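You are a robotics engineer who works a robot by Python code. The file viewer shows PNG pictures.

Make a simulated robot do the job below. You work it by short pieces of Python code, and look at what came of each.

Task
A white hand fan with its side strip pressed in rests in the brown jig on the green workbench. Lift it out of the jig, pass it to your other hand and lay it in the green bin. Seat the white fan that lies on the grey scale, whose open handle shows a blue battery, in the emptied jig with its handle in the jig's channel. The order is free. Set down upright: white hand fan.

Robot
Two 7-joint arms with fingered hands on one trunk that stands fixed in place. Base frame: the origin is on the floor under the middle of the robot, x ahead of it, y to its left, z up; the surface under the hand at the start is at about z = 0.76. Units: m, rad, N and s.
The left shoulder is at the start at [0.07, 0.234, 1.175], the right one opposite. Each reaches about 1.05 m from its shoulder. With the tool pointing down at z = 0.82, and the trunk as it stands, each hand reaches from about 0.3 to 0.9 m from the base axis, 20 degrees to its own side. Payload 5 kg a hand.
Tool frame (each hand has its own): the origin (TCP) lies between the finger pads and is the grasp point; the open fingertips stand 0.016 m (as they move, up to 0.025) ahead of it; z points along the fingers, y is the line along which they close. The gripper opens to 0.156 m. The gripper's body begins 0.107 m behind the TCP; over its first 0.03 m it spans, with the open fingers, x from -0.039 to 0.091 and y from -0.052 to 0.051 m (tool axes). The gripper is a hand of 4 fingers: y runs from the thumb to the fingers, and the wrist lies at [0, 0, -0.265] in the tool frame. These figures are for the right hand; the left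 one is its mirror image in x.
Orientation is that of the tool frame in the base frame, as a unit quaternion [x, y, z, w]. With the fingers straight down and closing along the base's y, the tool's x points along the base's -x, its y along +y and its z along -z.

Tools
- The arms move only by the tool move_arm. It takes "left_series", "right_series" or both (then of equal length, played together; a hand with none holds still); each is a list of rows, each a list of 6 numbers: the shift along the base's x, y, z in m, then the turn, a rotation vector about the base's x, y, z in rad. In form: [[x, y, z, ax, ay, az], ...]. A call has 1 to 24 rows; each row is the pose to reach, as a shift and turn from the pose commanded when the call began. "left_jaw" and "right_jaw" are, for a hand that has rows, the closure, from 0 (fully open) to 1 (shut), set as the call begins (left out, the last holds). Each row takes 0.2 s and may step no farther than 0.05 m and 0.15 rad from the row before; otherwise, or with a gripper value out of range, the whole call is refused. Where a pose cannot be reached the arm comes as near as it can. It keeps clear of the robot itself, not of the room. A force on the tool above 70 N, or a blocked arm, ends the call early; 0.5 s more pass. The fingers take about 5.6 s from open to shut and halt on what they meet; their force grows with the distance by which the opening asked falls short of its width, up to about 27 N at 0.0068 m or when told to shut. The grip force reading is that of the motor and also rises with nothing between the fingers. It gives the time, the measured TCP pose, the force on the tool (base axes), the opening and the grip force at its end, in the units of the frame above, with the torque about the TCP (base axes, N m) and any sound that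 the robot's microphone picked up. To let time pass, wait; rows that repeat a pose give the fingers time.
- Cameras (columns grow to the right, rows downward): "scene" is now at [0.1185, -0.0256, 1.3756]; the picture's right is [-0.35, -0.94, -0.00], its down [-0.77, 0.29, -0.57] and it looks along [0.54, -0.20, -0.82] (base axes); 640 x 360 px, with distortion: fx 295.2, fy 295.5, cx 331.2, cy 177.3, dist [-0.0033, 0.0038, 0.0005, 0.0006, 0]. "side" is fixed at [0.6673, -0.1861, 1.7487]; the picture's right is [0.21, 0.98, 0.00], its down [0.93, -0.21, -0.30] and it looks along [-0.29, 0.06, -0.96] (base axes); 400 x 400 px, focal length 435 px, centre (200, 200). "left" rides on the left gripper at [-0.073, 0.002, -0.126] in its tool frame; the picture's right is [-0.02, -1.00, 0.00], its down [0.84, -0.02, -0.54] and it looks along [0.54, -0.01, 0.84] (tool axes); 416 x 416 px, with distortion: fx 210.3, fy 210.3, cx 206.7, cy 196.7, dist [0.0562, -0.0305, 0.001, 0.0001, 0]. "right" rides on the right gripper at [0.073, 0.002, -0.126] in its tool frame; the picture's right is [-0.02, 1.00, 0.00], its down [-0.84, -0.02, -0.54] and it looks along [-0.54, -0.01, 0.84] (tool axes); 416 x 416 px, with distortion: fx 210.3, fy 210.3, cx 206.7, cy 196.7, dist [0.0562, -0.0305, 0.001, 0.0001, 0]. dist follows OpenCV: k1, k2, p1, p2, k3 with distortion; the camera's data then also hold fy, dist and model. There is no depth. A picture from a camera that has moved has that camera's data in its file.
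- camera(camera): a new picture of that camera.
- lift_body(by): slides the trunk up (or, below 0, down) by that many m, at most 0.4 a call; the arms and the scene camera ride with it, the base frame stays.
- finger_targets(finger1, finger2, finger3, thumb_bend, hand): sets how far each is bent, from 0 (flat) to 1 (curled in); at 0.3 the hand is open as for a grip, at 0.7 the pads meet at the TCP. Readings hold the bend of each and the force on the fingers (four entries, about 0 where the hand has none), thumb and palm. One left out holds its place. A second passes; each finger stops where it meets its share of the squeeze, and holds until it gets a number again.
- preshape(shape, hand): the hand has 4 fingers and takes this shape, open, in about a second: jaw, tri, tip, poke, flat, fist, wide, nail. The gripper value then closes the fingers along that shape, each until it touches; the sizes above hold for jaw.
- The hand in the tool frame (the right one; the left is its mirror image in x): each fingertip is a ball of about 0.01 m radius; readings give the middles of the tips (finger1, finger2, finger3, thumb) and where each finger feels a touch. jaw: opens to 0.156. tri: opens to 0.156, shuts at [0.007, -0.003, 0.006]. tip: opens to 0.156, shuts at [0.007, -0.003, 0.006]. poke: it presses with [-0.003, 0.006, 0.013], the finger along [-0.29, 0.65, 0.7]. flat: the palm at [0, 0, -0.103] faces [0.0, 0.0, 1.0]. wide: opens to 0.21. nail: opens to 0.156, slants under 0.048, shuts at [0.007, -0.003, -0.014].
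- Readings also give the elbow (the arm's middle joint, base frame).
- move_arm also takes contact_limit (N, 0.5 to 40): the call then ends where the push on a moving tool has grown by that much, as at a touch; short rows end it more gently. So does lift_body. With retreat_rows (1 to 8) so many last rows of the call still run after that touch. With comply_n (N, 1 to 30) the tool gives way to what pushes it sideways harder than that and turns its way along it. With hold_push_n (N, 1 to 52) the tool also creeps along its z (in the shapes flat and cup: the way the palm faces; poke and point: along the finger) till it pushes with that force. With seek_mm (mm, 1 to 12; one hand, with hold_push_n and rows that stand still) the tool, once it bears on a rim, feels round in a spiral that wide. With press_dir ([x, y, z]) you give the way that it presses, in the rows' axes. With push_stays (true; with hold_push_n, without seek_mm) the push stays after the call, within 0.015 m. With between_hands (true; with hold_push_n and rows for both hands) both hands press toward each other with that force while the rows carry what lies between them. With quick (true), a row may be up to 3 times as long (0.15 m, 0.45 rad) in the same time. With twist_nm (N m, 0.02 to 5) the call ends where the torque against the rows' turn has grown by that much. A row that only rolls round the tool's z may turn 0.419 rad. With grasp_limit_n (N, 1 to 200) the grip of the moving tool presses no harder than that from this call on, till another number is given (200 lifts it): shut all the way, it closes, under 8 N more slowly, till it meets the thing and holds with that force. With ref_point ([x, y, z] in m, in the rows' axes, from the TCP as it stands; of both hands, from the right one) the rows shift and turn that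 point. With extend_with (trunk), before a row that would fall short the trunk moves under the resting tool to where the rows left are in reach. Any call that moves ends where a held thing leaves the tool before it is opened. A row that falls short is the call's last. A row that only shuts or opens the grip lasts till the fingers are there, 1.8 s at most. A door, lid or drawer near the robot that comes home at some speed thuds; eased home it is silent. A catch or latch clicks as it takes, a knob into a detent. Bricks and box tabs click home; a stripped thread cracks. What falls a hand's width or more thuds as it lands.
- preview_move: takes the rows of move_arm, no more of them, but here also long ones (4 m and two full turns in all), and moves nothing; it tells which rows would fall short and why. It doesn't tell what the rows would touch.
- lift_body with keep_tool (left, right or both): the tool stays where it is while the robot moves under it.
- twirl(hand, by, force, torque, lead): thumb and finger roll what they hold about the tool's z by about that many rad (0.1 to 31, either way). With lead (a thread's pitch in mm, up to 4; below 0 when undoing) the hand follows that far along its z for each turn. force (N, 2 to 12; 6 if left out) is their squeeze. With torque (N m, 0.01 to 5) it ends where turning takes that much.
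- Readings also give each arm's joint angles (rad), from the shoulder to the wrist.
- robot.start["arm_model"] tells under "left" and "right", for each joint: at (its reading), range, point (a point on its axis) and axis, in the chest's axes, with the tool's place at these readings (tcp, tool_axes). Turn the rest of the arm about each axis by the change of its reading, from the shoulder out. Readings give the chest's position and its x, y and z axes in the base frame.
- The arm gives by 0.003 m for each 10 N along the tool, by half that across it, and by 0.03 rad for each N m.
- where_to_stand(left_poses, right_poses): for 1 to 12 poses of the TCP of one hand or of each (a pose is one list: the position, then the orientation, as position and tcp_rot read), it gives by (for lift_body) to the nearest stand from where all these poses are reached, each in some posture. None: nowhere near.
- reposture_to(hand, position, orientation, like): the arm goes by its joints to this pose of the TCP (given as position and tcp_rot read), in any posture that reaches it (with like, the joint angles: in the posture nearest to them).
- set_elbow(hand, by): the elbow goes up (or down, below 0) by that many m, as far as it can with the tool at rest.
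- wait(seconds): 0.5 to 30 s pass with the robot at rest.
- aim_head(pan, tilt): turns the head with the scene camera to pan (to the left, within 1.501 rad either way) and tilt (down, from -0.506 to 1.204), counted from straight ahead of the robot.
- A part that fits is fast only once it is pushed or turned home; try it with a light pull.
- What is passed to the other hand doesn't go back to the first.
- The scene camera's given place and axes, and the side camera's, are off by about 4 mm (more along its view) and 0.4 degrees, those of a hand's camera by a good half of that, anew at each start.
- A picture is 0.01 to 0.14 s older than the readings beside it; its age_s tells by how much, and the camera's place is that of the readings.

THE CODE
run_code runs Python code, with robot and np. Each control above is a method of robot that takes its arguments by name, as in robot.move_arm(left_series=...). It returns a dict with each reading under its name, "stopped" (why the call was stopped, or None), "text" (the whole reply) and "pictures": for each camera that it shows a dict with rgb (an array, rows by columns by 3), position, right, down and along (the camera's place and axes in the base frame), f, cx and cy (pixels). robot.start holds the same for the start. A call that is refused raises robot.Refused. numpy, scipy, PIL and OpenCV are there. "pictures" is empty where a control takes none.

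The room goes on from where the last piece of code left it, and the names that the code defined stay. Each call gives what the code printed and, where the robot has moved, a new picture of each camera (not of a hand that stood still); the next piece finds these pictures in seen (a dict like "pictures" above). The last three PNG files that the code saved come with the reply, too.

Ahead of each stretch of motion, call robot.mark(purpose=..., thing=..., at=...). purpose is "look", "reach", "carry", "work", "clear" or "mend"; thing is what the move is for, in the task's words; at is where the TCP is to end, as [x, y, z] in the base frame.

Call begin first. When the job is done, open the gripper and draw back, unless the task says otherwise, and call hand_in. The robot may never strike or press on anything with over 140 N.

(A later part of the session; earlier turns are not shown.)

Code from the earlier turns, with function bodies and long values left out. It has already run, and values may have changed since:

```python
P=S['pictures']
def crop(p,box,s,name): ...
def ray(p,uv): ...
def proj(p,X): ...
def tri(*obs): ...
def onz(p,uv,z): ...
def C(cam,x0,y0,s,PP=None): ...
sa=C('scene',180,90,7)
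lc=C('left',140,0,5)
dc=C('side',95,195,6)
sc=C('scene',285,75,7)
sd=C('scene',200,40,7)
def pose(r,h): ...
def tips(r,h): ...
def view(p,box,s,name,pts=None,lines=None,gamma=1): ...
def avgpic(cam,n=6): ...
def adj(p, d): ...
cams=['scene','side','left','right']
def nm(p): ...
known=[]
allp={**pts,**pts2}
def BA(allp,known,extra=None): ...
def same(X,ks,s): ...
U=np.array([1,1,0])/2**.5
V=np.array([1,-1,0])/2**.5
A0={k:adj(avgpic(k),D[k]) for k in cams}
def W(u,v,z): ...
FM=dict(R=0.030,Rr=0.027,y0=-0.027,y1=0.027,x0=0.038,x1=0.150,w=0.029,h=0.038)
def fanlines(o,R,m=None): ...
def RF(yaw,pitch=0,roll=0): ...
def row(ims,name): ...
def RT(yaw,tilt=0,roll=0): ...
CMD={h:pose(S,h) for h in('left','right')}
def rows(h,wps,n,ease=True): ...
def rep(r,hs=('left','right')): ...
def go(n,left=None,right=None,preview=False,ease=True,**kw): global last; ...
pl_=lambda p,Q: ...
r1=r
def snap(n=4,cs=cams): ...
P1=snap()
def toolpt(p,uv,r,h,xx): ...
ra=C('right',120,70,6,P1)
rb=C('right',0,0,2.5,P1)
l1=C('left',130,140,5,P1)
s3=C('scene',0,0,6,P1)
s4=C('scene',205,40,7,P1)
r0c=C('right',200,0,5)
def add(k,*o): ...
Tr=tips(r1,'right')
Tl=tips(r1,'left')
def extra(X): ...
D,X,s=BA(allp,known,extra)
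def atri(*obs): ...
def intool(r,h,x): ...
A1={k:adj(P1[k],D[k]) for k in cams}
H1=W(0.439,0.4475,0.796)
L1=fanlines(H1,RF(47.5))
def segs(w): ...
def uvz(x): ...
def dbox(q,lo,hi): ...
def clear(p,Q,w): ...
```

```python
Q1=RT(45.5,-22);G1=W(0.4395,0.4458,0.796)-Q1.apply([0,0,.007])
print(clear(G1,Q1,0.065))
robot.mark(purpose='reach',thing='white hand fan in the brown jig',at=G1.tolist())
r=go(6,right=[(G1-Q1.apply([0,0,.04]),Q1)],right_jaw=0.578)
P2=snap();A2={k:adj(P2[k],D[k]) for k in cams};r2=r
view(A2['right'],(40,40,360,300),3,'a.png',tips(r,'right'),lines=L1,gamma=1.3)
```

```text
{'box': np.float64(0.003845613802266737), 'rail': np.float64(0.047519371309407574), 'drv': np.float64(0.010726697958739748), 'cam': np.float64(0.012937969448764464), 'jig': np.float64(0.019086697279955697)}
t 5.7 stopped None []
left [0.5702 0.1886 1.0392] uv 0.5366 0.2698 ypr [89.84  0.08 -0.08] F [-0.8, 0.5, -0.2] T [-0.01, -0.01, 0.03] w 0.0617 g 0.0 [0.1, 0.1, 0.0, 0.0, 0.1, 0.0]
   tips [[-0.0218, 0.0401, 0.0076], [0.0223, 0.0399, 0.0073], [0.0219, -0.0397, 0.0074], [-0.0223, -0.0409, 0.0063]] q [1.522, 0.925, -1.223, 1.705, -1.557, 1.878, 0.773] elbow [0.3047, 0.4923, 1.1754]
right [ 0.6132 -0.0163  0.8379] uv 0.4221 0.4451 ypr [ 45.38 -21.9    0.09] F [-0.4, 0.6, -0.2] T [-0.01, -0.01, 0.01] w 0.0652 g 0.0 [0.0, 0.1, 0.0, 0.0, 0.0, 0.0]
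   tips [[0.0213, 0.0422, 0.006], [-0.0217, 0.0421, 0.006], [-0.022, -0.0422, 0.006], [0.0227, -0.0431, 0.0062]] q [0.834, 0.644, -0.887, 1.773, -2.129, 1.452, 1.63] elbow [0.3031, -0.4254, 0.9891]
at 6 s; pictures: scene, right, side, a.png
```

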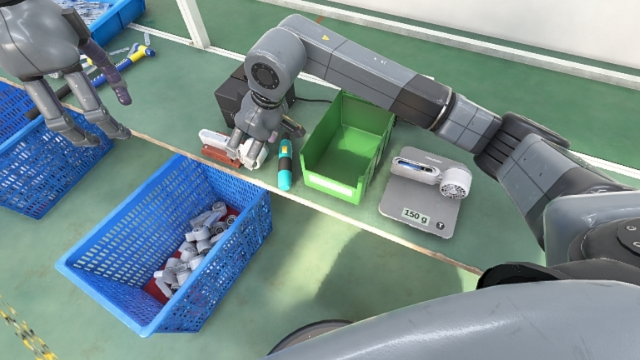

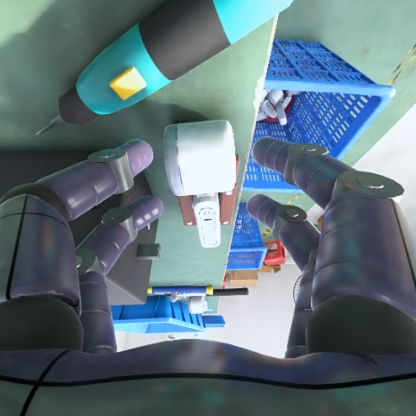

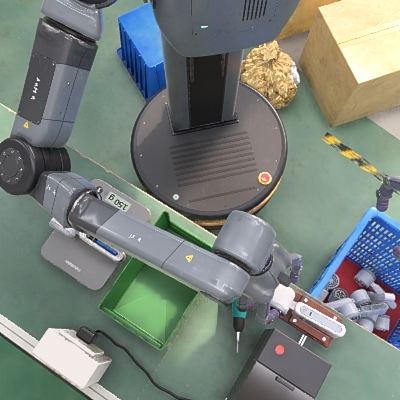

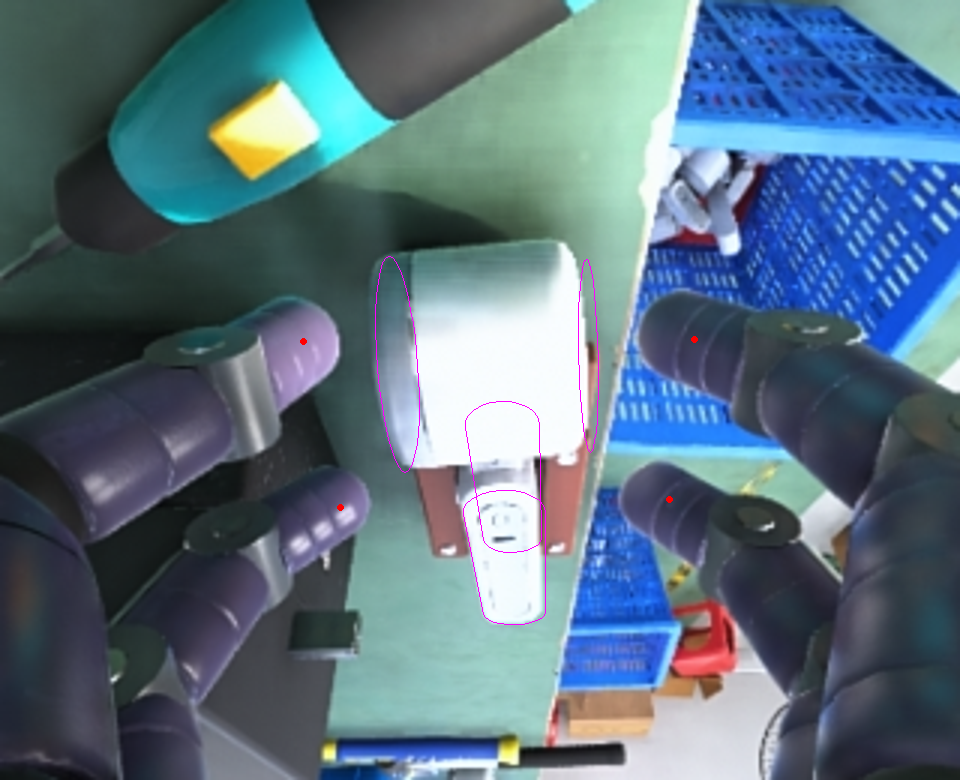

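```python
G1=W(0.4398,0.447,0.796)-Q1.apply([0,0,.006])
r=go(5,right=[(G1,Q1)],contact_limit=6)
```

```text
t 7.8 stopped None []
left [0.57   0.1887 1.0392] uv 0.5365 0.2696 ypr [89.84  0.08 -0.08] F [-0.2, 0.2, 0.2] T [-0.03, -0.01, -0.03] w 0.0617 g 0.1 [0.1, 0.0, 0.0, 0.1, 0.0, 0.0]
   tips [[-0.0218, 0.0401, 0.0076], [0.0223, 0.0399, 0.0073], [0.0219, -0.0397, 0.0074], [-0.0223, -0.0409, 0.0063]] q [1.522, 0.925, -1.223, 1.705, -1.557, 1.878, 0.773] elbow [0.3047, 0.4923, 1.1754]
right [ 0.6238 -0.0065  0.8017] uv 0.4365 0.4457 ypr [ 45.44 -22.02   0.03] F [-1.3, -0.5, 0.7] T [-0.03, -0.09, -0.09] w 0.0651 g 0.1 [0.0, 0.0, 1.6, 0.0, 0.0, 0.1]
   tips [[0.0213, 0.0422, 0.006], [-0.0217, 0.0421, 0.006], [-0.022, -0.0422, 0.006], [0.0227, -0.0431, 0.0062]] q [0.81, 0.609, -0.92, 1.709, -2.173, 1.389, 1.611] elbow [0.3023, -0.4135, 0.9827]
at 8 s; pictures: scene, right, side
```

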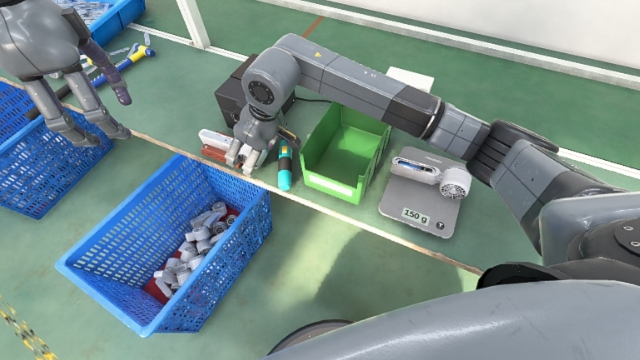

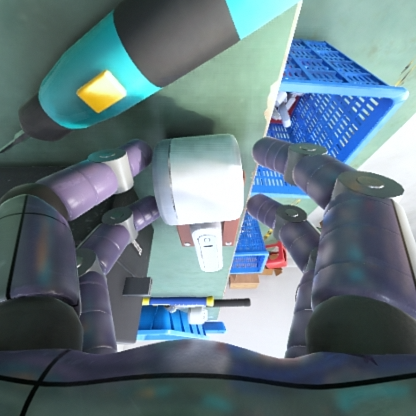

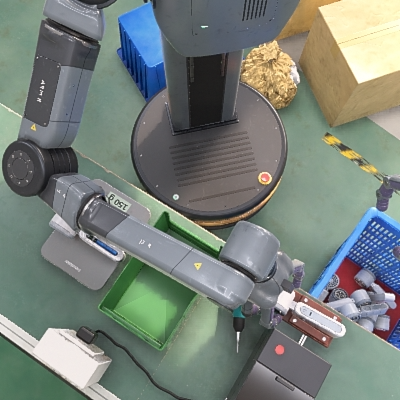

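```python
print([l for l in r['text'].split('\n') if 'touch' in l])
r3=r;P3=snap(3,['right'])
r=go(5,right=[(G1,Q1)],right_jaw=1.0,grasp_limit_n=18)
print([l for l in r['text'].split('\n') if 'touch' in l])
r4=r;P4=snap();A4={k:adj(P4[k],D[k]) for k in cams}
view(A4['right'],(80,90,330,300),4,'a.png',tips(r,'right'),lines=L1,gamma=1.3)
```

```text
['right_touch: [-, -, [-0.0271, -0.0692, -0.0245], -]']
t 9.8 stopped None []
left [0.5702 0.1887 1.0392] uv 0.5366 0.2698 ypr [89.84  0.08 -0.08] F [-0.2, 0.1, 0.5] T [-0.01, 0.03, 0.03] w 0.0617 g 0.0 [0.1, 0.1, 0.0, 0.0, 0.0, 0.1]
   tips [[-0.0218, 0.0401, 0.0076], [0.0223, 0.0399, 0.0073], [0.0219, -0.0397, 0.0074], [-0.0223, -0.0409, 0.0063]] q [1.522, 0.925, -1.223, 1.703, -1.557, 1.878, 0.773] elbow [0.3047, 0.4923, 1.1754]
right [ 0.6256 -0.006   0.8018] uv 0.4381 0.4466 ypr [ 45.36 -21.94   0.2 ] F [0.0, -0.8, -0.7] T [-0.04, -0.02, 0.02] w 0.0498 g 17.7 [15.2, 16.3, 15.0, 0.0, 16.2, 0.0]
   tips [[0.0226, 0.0333, 0.0066], [-0.022, 0.0338, 0.0064], [-0.0224, -0.0331, 0.0059], [0.0222, -0.0347, 0.0062]] q [0.812, 0.607, -0.92, 1.705, -2.171, 1.389, 1.607] elbow [0.3023, -0.4124, 0.9819]
['right_touch: [[0.0218, 0.0271, 0.0043], [-0.0219, 0.028, 0.0054], [-0.0215, -0.0258, 0.0058], [0.022, -0.0281, 0.006]]']
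at 10 s; pictures: scene, right, side, a.png
```

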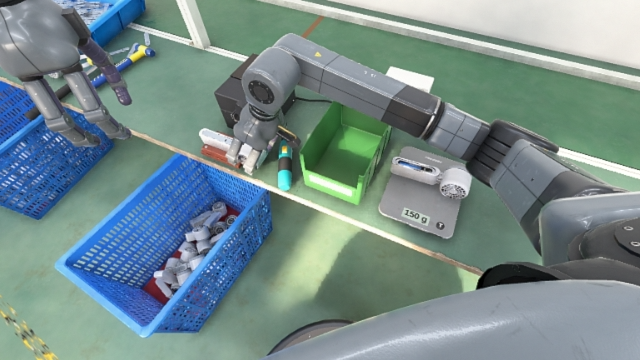

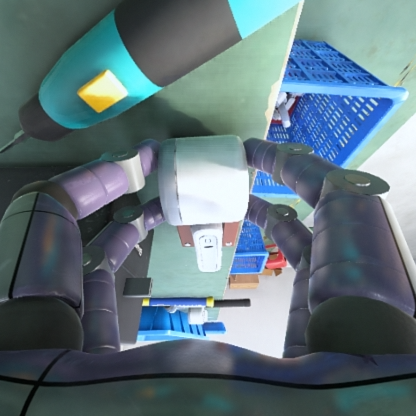

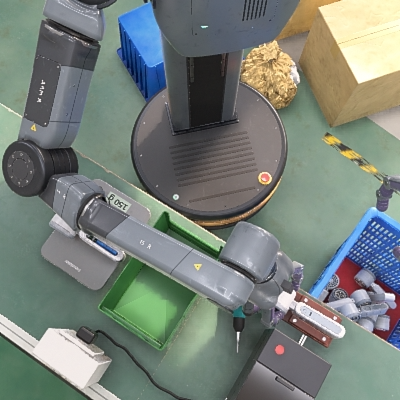

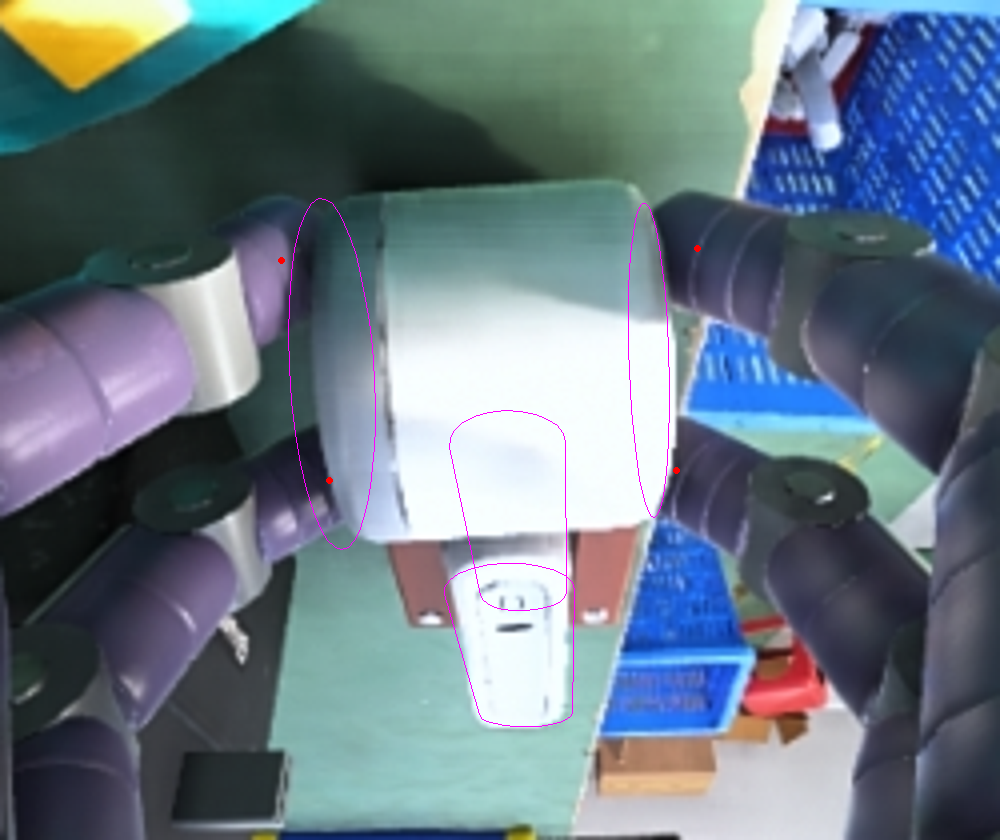

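```python
QH=RT(90,-22);GH=np.array([0.595,-0.09,0.965])
robot.mark(purpose='carry',thing='white hand fan, out of the jig to the other hand',at=GH.tolist())
wp=[(G1+W(-0.004,0,0.03),Q1),(G1+W(-0.025,0,0.10),RT(52,-22)),(GH,QH)]
Lpre=(np.array([0.595,0.085,1.02]),RT(90))
r=go(16,right=wp,left=[Lpre])
r5=r;P5=snap();A5={k:adj(P5[k],D[k]) for k in cams}
```

```text
t 13.6 stopped None []
left [0.595  0.0844 1.0186] uv 0.4804 0.3610 ypr [89.84  0.08 -0.08] F [-0.5, -0.9, -0.7] T [-0.03, 0.0, 0.0] w 0.0617 g 0.1 [0.0, 0.1, 0.1, 0.0, 0.0, 0.0]
   tips [[-0.0218, 0.0401, 0.0076], [0.0223, 0.0399, 0.0073], [0.0219, -0.0397, 0.0074], [-0.0223, -0.0409, 0.0063]] q [1.522, 0.66, -1.267, 1.567, -1.609, 1.843, 0.894] elbow [0.3672, 0.4238, 1.1706]
right [ 0.5945 -0.0898  0.9644] uv 0.3569 0.4839 ypr [ 89.73 -21.76   0.14] F [0.0, 0.8, -0.2] T [-0.09, -0.03, -0.02] w 0.0499 g 18.5 [15.3, 16.1, 15.0, 0.1, 16.4, 0.1]
   tips [[0.0226, 0.0333, 0.0066], [-0.022, 0.0338, 0.0064], [-0.0224, -0.0331, 0.0059], [0.0222, -0.0347, 0.0062]] q [0.974, 0.738, -0.749, 1.67, -1.695, 1.721, 0.749] elbow [0.3091, -0.4529, 1.0386]
at 14 s; pictures: scene, right, left, side
```

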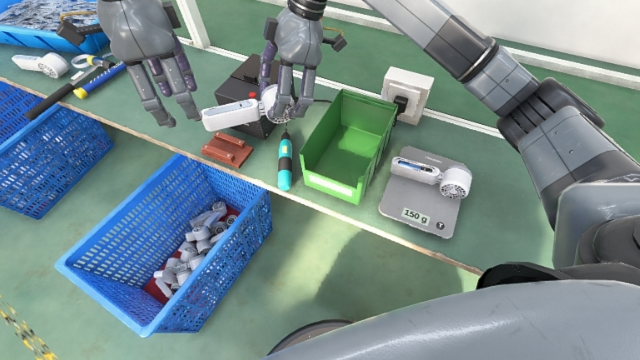

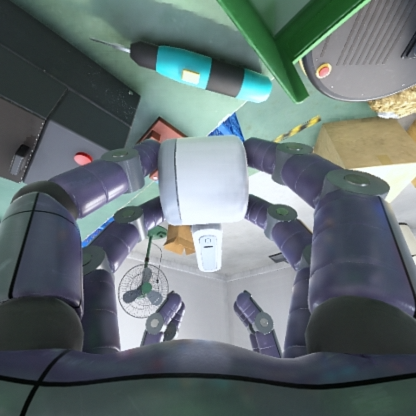

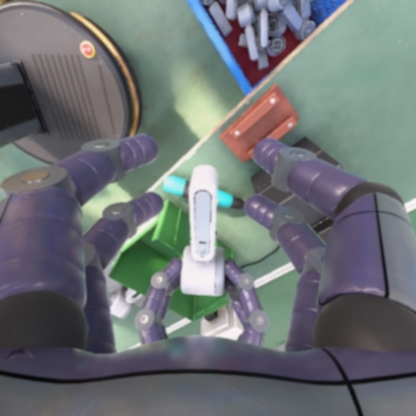

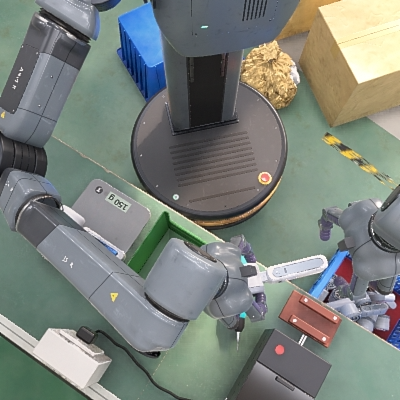

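```python
p,Q=pose(r5,'right')
FM.update(R=0.030,y0=-0.026,y1=0.026)
Hh=p+Q.apply([0,0,.006]);Rf=Q*RT(0,-22).inv()*RF(1.0)
print(Hh,Rf.as_euler('ZYX',degrees=True))
L=fanlines(Hh,Rf)
row([view(A5['left'],(125,150,285,345),4.5,None,tips(r5,'right'),lines=L,gamma=1.5),view(A5['scene'],(190,60,320,180),6,None,lines=L,gamma=1.3)],'a.png')
row([view(A5['side'],(240,240,355,355),7,None,lines=L),view(A5['left'],(210,75,310,175),7,None)],'b.png')
view(A5['right'],(120,200,300,360),6,'c.png',tips(r5,'left'),lines=L)
```

```text
[ 0.5945 -0.0876  0.9588] [90.7771  0.2361  0.1296]
at 14 s; pictures: a.png, b.png, c.png
```

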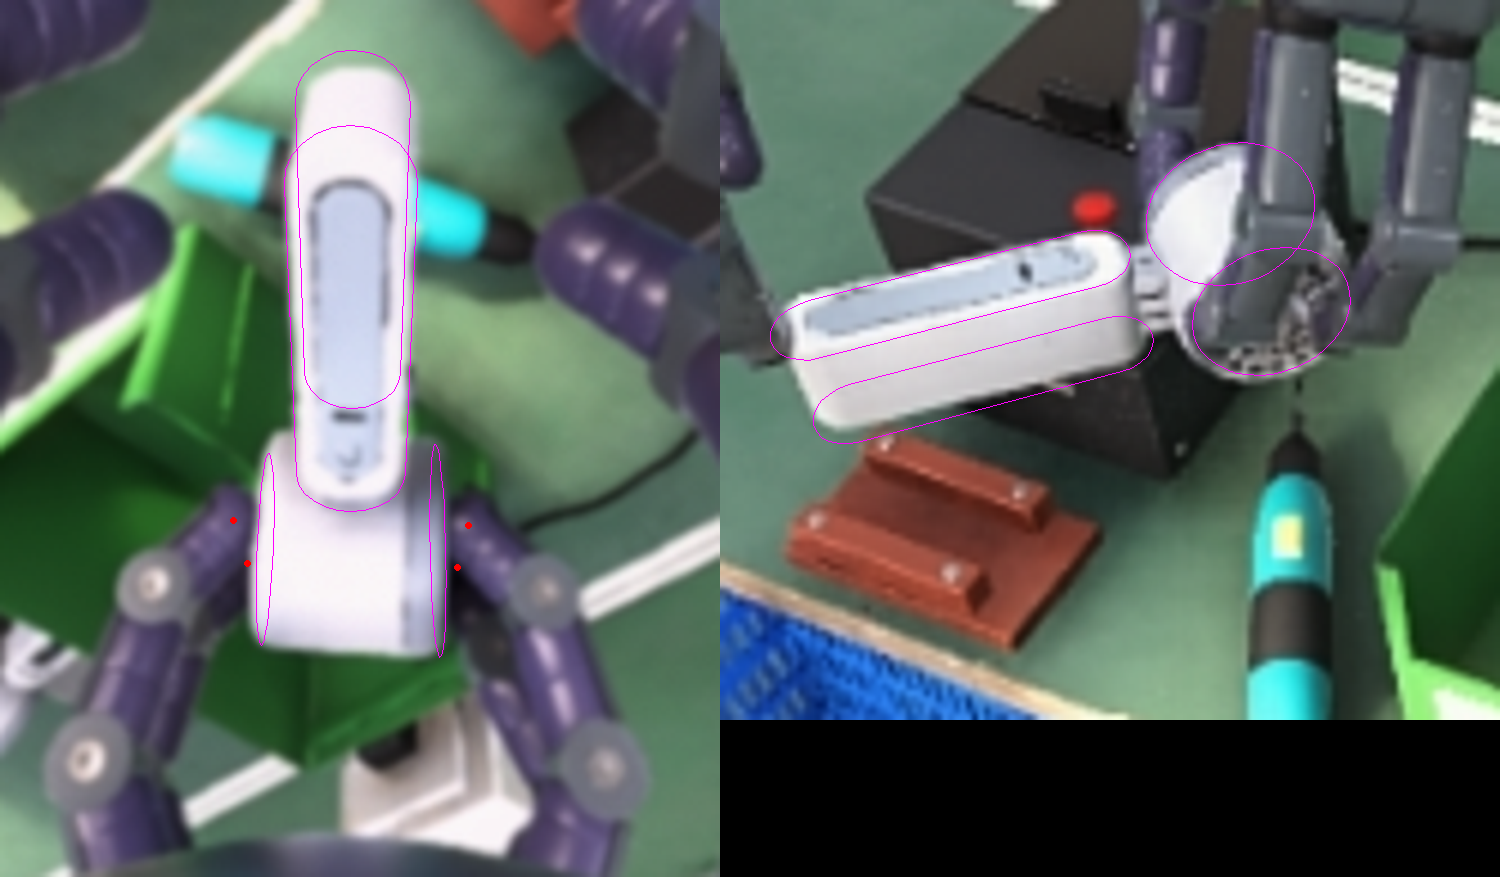

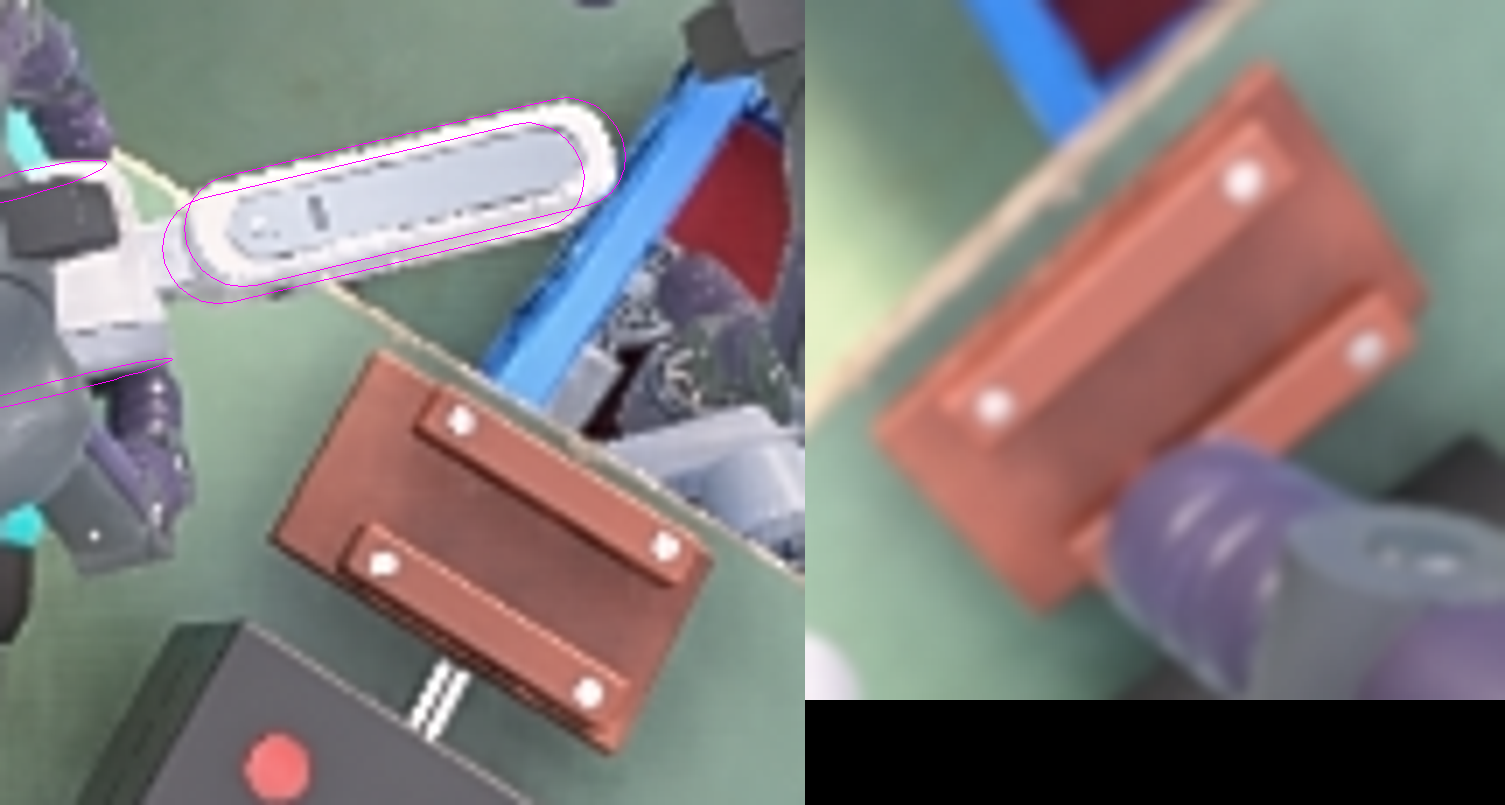

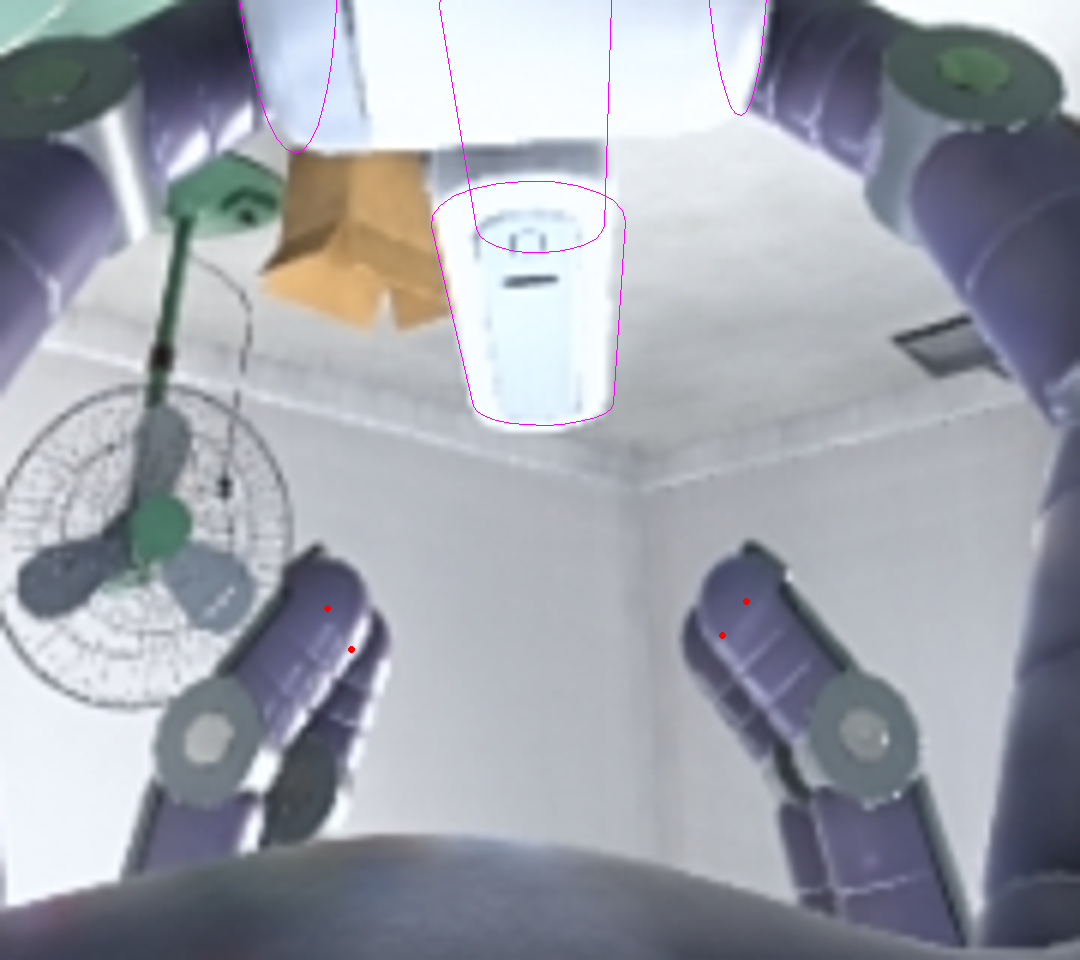

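```python
for uv in[(85,762),(605,768),(45,762),(650,768),(150,582),(548,590),(117,582),(582,590)]:
    print(toolpt(A5['left'],(125+uv[0]/4.5,150+uv[1]/4.5),r5,'right',-0.033))
for uv in[(208,740),(865,735)]: print(toolpt(A5['right'],(120+uv[0]/6,200+uv[1]/6),r5,'left',0.033))
print('jig')
for uv in[(440,385),(418,426),(680,586),(372,523),(627,684),(348,565)]:
    print(uvz(onz(A5['side'],(240+uv[0]/7,240+uv[1]/7),0.790)[None]))
for uv in[(378,350),(270,542),(712,555),(612,755)]:
    print('plate',uvz(onz(A5['side'],(240+uv[0]/7,240+uv[1]/7),0.775)[None]))
def binl(u0,u1,v0,v1,z): return np.array([W(u0,v0,z),W(u1,v0,z),W(u1,v1,z),W(u0,v1,z),W(u0,v0,z)])
def dens(l,n=20): return np.vstack([np.linspace(a,b,n) for a,b in zip(l,l[1:])])
BL=[dens(binl(.1465,.2932,.436,.667,.884))]
view(A0['side'],(95,195,260,365),6,'a.png',lines=BL)
view(A5['right'],(180,0,380,120),6,'b.png',lines=[dens(np.array([W(.2,.436,.884),W(.2932,.436,.884),W(.2932,.55,.884)]))])
view(A0['right'],(200,0,416,216),5,'c.png',lines=[dens(np.array([W(.1465,.5,.884),W(.1465,.667,.884),W(.25,.667,.884)]))])
```

```text
[-0.033   0.0623 -0.0532]
[-0.033  -0.0611 -0.0533]
[-0.033   0.0717 -0.0532]
[-0.033  -0.0718 -0.0532]
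[-0.033  0.053 -0.013]
[-0.033  -0.0518 -0.0136]
[-0.033   0.0616 -0.0131]
[-0.033  -0.0608 -0.0135]
[ 0.033  -0.0571 -0.0143]
[ 0.033   0.0563 -0.0151]
jig
[[0.484  0.4138 0.79  ]]
[[0.4842 0.4284 0.79  ]]
[[0.574  0.4273 0.79  ]]
[[0.4863 0.4614 0.79  ]]
[[0.5737 0.4612 0.79  ]]
[[0.4861 0.4762 0.79  ]]
plate [[0.4646 0.4119 0.775 ]]
plate [[0.4647 0.4812 0.775 ]]
plate [[0.5818 0.4109 0.775 ]]
plate [[0.583  0.4797 0.775 ]]
at 14 s; pictures: a.png, b.png, c.png
```

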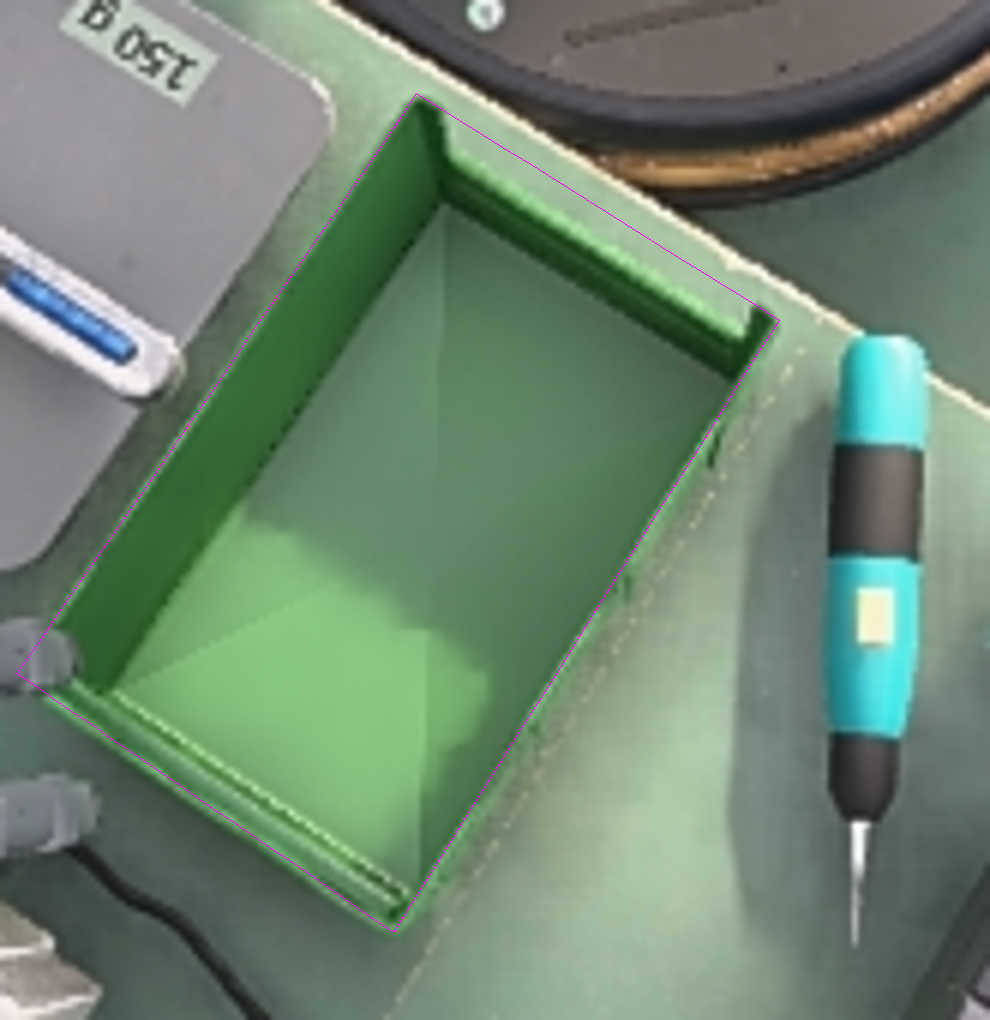

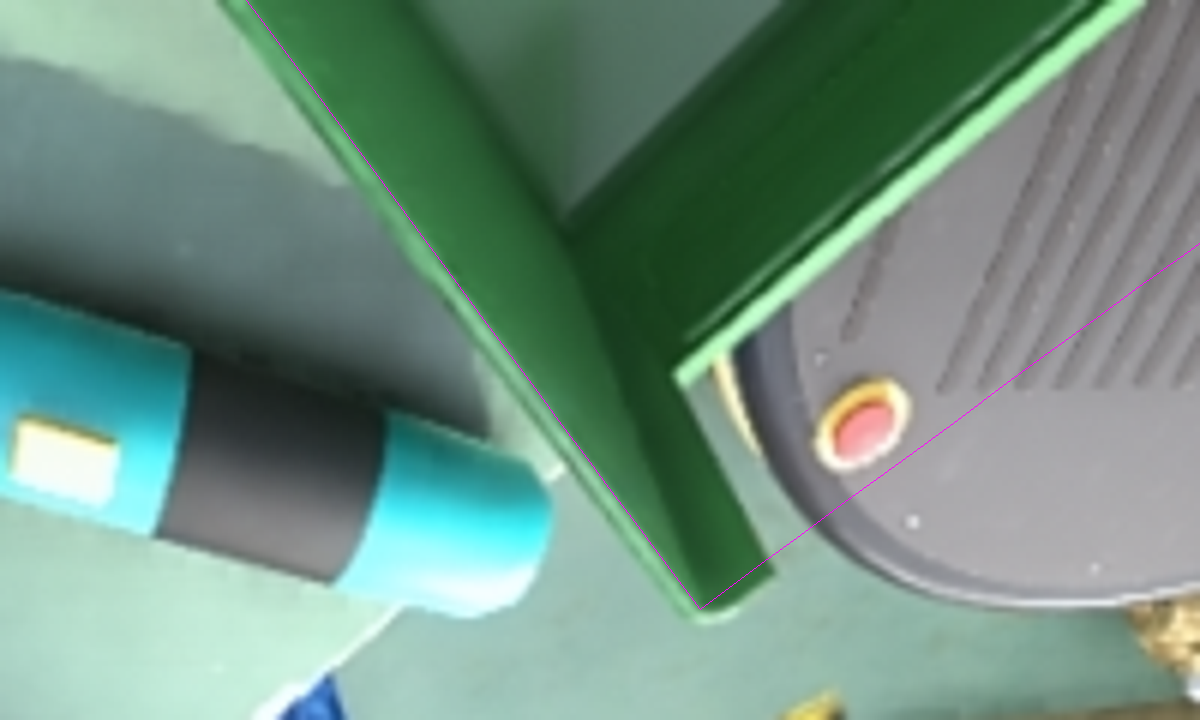

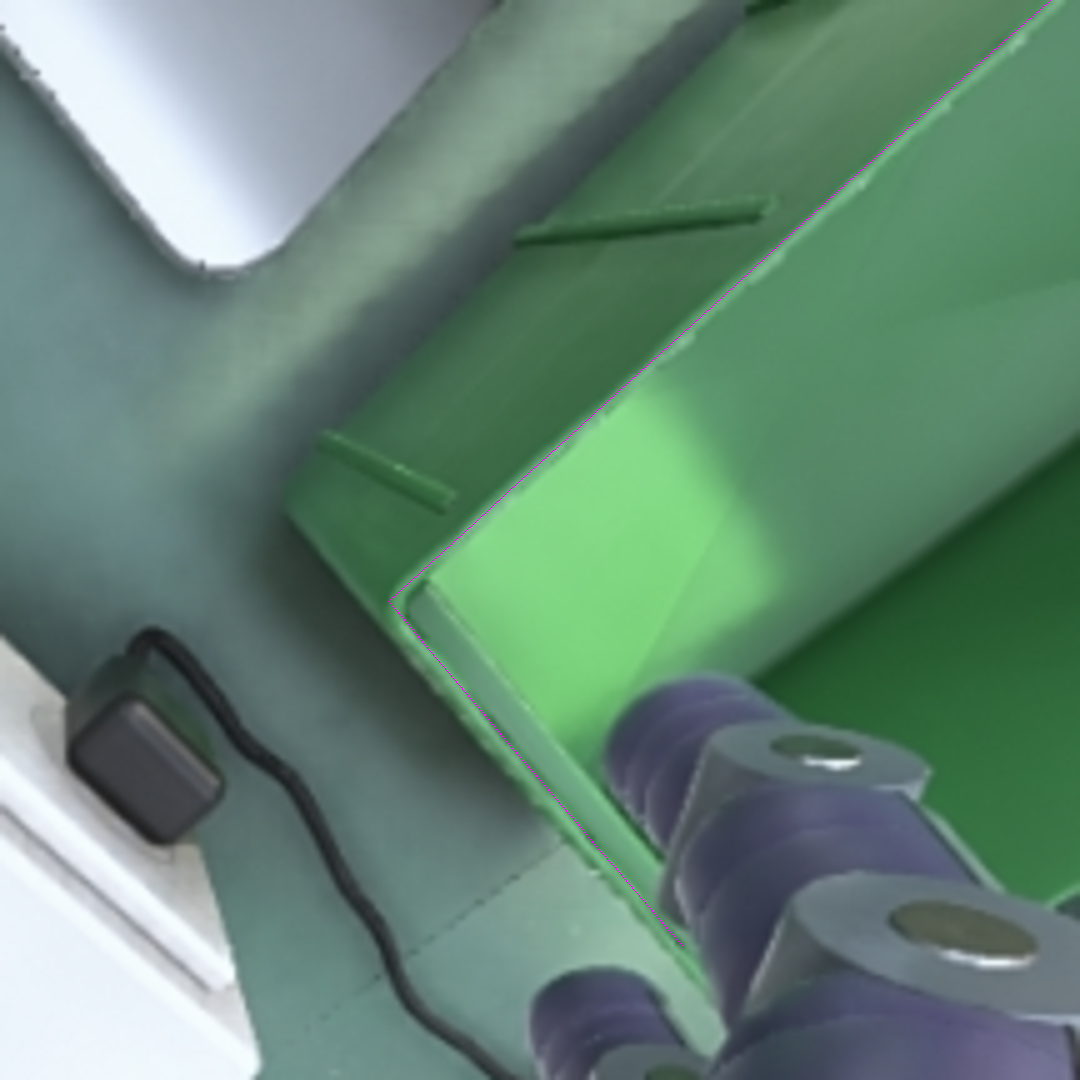

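```python
QL=RT(90.7);GL=Hh+Rf.apply([0.102,0,0.013])
robot.mark(purpose='reach',thing='handle of the white hand fan, in the right hand',at=GL.tolist())
r=go(8,left=[(GL+np.array([0,0.025,0.016]),QL),(GL,QL)],left_jaw=0.71)
if not r['stopped'] and max(r['left_finger forces'])<0.6:
    r=go(6,left=[(GL,QL)],left_jaw=1.0,grasp_limit_n=16)
    print([l for l in r['text'].split('\n') if 'touch' in l])
r6=r
```

```text
t 15.6 stopped None []
left [0.5938 0.0141 0.9708] uv 0.4299 0.4099 ypr [90.81 -0.    0.16] F [-0.9, -0.3, 0.8] T [0.0, 0.0, 0.02] w 0.0454 g 0.1 [0.0, 0.0, 0.0, 0.0, 0.1, 0.0]
   tips [[-0.0224, 0.0323, 0.0065], [0.0226, 0.0319, 0.0061], [0.022, -0.0326, 0.0056], [-0.0214, -0.0323, 0.0068]] q [1.492, 0.513, -1.337, 1.511, -1.651, 1.763, 0.995] elbow [0.3899, 0.3777, 1.1585]
right [ 0.5946 -0.0901  0.9642] uv 0.3567 0.4842 ypr [ 89.73 -21.76   0.14] F [1.0, 0.7, -1.8] T [-0.04, 0.0, 0.04] w 0.0499 g 17.5 [15.3, 16.1, 15.0, 0.1, 16.5, 0.0]
   tips [[0.0226, 0.0333, 0.0066], [-0.022, 0.0338, 0.0064], [-0.0224, -0.0331, 0.0059], [0.0222, -0.0347, 0.0062]] q [0.972, 0.738, -0.749, 1.67, -1.695, 1.719, 0.749] elbow [0.3113, -0.4538, 1.0418]
t 17.9 stopped None []
left [0.5938 0.0145 0.971 ] uv 0.4301 0.4096 ypr [90.81 -0.    0.16] F [0.9, -0.3, 0.3] T [0.03, -0.04, 0.0] w 0.0228 g 16.1 [13.8, 13.4, 13.8, 0.0, 14.3, 0.1]
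   tips [[-0.0213, 0.02, 0.0055], [0.0218, 0.0205, 0.0068], [0.0215, -0.0199, 0.0059], [-0.022, -0.0209, 0.0061]] q [1.492, 0.515, -1.337, 1.511, -1.651, 1.763, 0.997] elbow [0.3928, 0.3788, 1.1561]
right [ 0.5945 -0.0899  0.9644] uv 0.3568 0.4839 ypr [ 90.   -22.17   0.  ] F [-0.1, 0.0, -1.8] T [-0.05, 0.0, 0.08] w 0.0499 g 18.0 [15.4, 16.9, 14.7, 0.1, 16.5, 0.1]
   tips [[0.0226, 0.0333, 0.0066], [-0.022, 0.0338, 0.0064], [-0.0224, -0.0331, 0.0059], [0.0222, -0.0347, 0.0062]] q [0.97, 0.74, -0.745, 1.67, -1.691, 1.716, 0.744] elbow [0.31, -0.4554, 1.0388]
['left_touch: [[-0.0216, 0.0147, 0.0055], [0.0213, 0.0126, 0.006], [0.0225, -0.0139, 0.0061], [-0.022, -0.0128, 0.0062]]', 'right_touch: [[0.0219, 0.0272, 0.0055], [-0.0219, 0.0283, 0.006], [-0.0223, -0.0266, 0.0063], [0.0225, -0.0285, 0.0061]]']
at 18 s; pictures: scene, left, side
```

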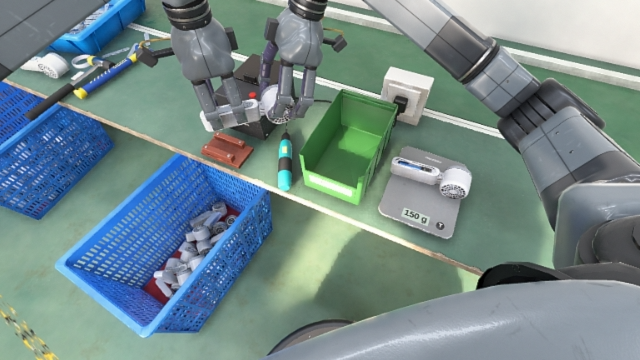

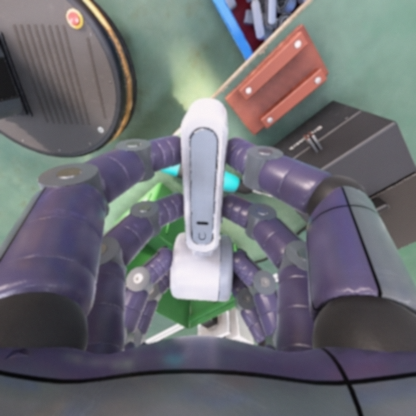

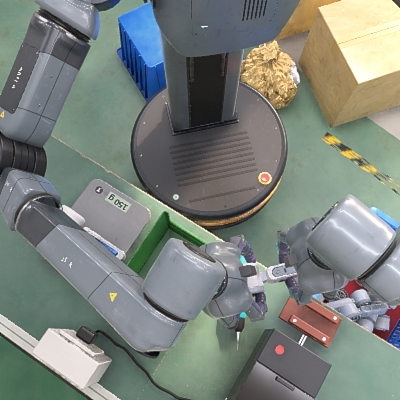

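```python
P6=snap(3);A6={k:adj(P6[k],D[k]) for k in cams}
view(A6['right'],(90,190,330,360),5,'a.png',tips(r6,'left'))
H2=W(-0.037,0.56,0.8085);Q2=RT(46,-19);pre2=H2-Q2.apply([0,0,0.10])
QB=RT(135,3);GB=W(0.2205,0.512,0.945)
Rr=rows('right',[(GH+np.array([0,-0.045,0.03]),QH),(np.array([0.47,-0.31,0.985]),RT(68,-20)),(pre2,Q2)],20)
Lr=[[0]*6]*5+rows('left',[(GB,QB)],15)
print(robot.preview_move(left_series=Lr,right_series=Rr)['text'])
robot.mark(purpose='clear',thing='white hand fan, passed to the left hand',at=GH.tolist())
r=go(2,right=[(GH,QH)],right_jaw=0.55)
```

```text
every row is in reach
left fingertips at the last pose, as now bent (base frame): [[0.487, -0.206, 0.937], [0.519, -0.237, 0.94], [0.547, -0.209, 0.94], [0.516, -0.178, 0.937]]
right fingertips at the last pose, as now bent (base frame): [[0.31, -0.436, 0.89], [0.338, -0.405, 0.905], [0.386, -0.452, 0.905], [0.358, -0.483, 0.89]]
t 19.3 stopped None []
left [0.5914 0.0142 0.9701] uv 0.4282 0.4081 ypr [90.81 -0.08  0.08] F [0.5, -0.2, 0.6] T [0.09, -0.03, 0.01] w 0.0232 g 16.3 [14.0, 13.6, 13.2, 0.0, 14.4, 0.0]
   tips [[-0.0213, 0.02, 0.0055], [0.0218, 0.0205, 0.0068], [0.0215, -0.0199, 0.0059], [-0.022, -0.0209, 0.0061]] q [1.492, 0.513, -1.337, 1.513, -1.651, 1.763, 0.998] elbow [0.3891, 0.3767, 1.1604]
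right [ 0.5948 -0.0899  0.9642] uv 0.3570 0.4842 ypr [ 90.   -22.17   0.  ] F [0.4, 0.5, -0.3] T [0.03, -0.01, 0.01] w 0.0693 g 0.0 [0.0, 0.0, 0.1, 0.0, 0.0, 0.0]
   tips [[0.0221, 0.0437, 0.0062], [-0.0223, 0.0439, 0.0059], [-0.0225, -0.0443, 0.0059], [0.0222, -0.0432, 0.0067]] q [0.969, 0.74, -0.747, 1.67, -1.691, 1.716, 0.742] elbow [0.31, -0.4554, 1.0388]
at 19 s; pictures: scene, right, side, a.png
```

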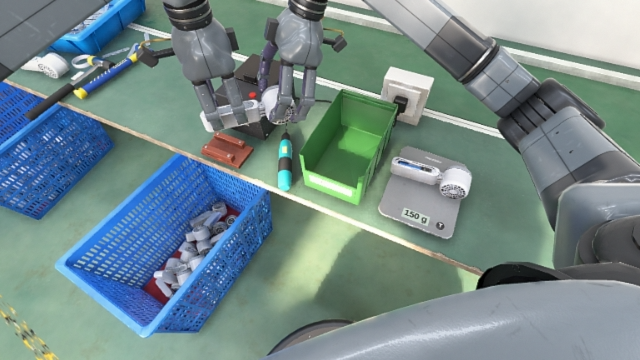

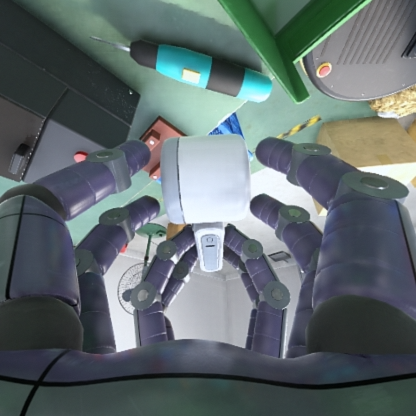

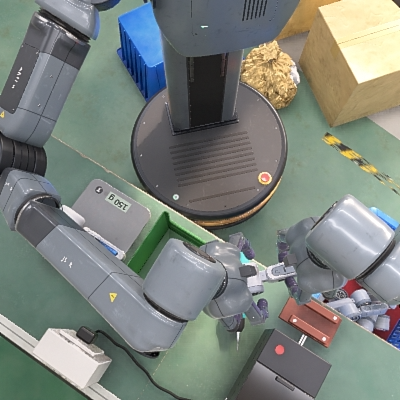

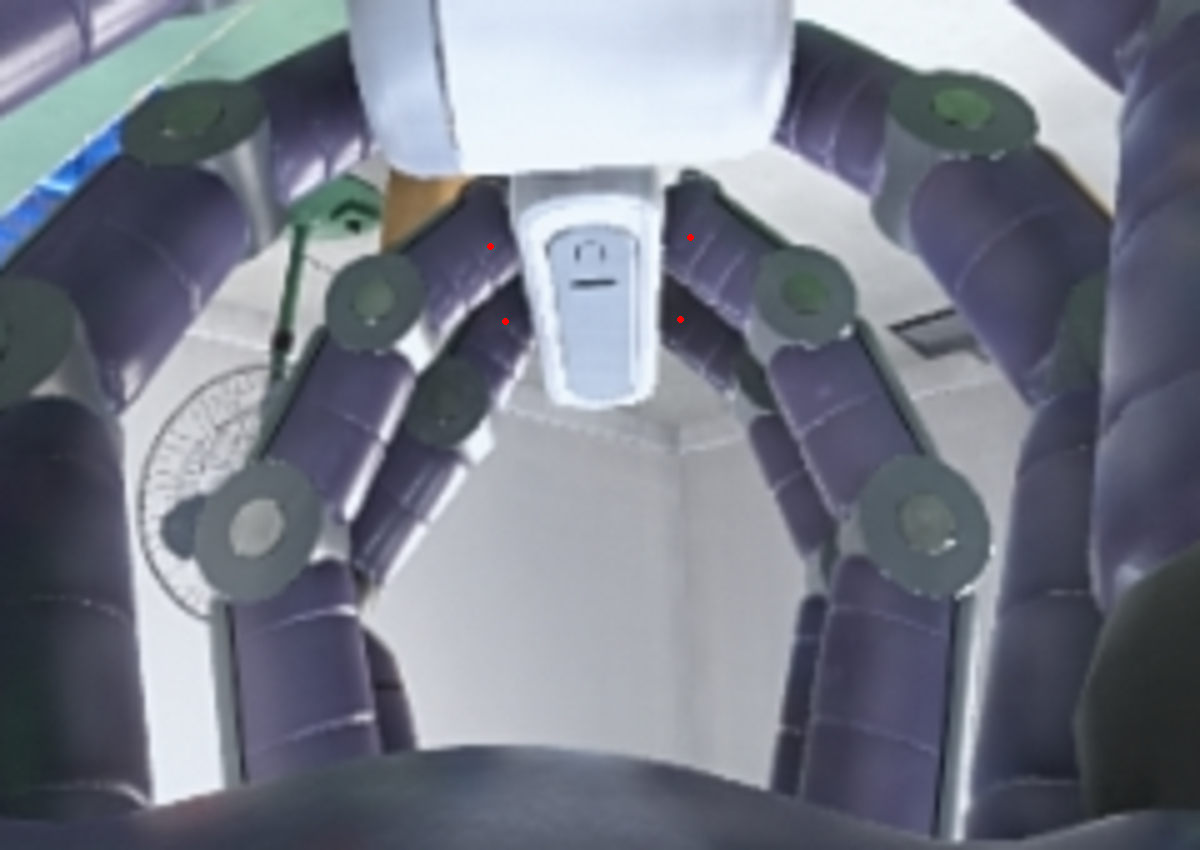

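```python
for uv in[(258,526),(927,522),(195,535),(991,530)]: print(toolpt(A6['right'],(90+uv[0]/5,190+uv[1]/5),r6,'left',0.033))
robot.mark(purpose='carry',thing='white hand fan, to the green bin',at=W(0.2205,0.512,0.80).tolist())
r=robot.move_arm(left_series=Lr,right_series=Rr);rep(r)
CMD['left']=(GB,QB);CMD['right']=(pre2,Q2)
r7=r;P7=snap();A7={k:adj(P7[k],D[k]) for k in cams}
BL=[dens(binl(.148,.293,.436,.667,.884))]
view(A7['left'],(0,0,416,416),2.6,'a.png',lines=BL)
L2=fanlines(H2,RF(46,4))
view(A7['right'],(120,70,290,260),5.5,'b.png',lines=L2,gamma=1.5)
```

```text
[ 0.033  -0.0542 -0.0466]
[ 0.033   0.0541 -0.0475]
[ 0.033  -0.0643 -0.0477]
[ 0.033   0.0639 -0.0487]
t 24.7 stopped None []
left [ 0.5147 -0.208   0.9455] uv 0.2169 0.5110 ypr [134.93   2.58  -0.08] F [-0.8, 0.2, 0.7] T [0.06, 0.09, 0.02] w 0.0233 g 16.0 [13.6, 14.9, 14.2, 0.1, 14.2, 0.0]
   tips [[-0.0213, 0.02, 0.0055], [0.0218, 0.0205, 0.0068], [0.0215, -0.0199, 0.0059], [-0.022, -0.0209, 0.0061]] q [1.477, 0.028, -1.377, 1.332, -1.733, 1.695, 2.061] elbow [0.4203, 0.2098, 1.1485]
right [ 0.347  -0.4453  0.9019] uv -0.0695 0.5602 ypr [ 45.95 -19.13   0.01] F [0.3, -0.1, 0.1] T [0.0, -0.01, -0.01] w 0.0695 g 0.1 [0.0, 0.0, 0.0, 0.1, 0.0, 0.0]
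   tips [[0.0221, 0.0437, 0.0062], [-0.0223, 0.0439, 0.0059], [-0.0225, -0.0443, 0.0059], [0.0222, -0.0432, 0.0067]] q [0.867, 2.368, -1.312, 2.264, -1.002, 0.887, 0.48] elbow [-0.0983, -0.5023, 1.3301]
at 25 s; pictures: scene, right, left, side, a.png, b.png
```

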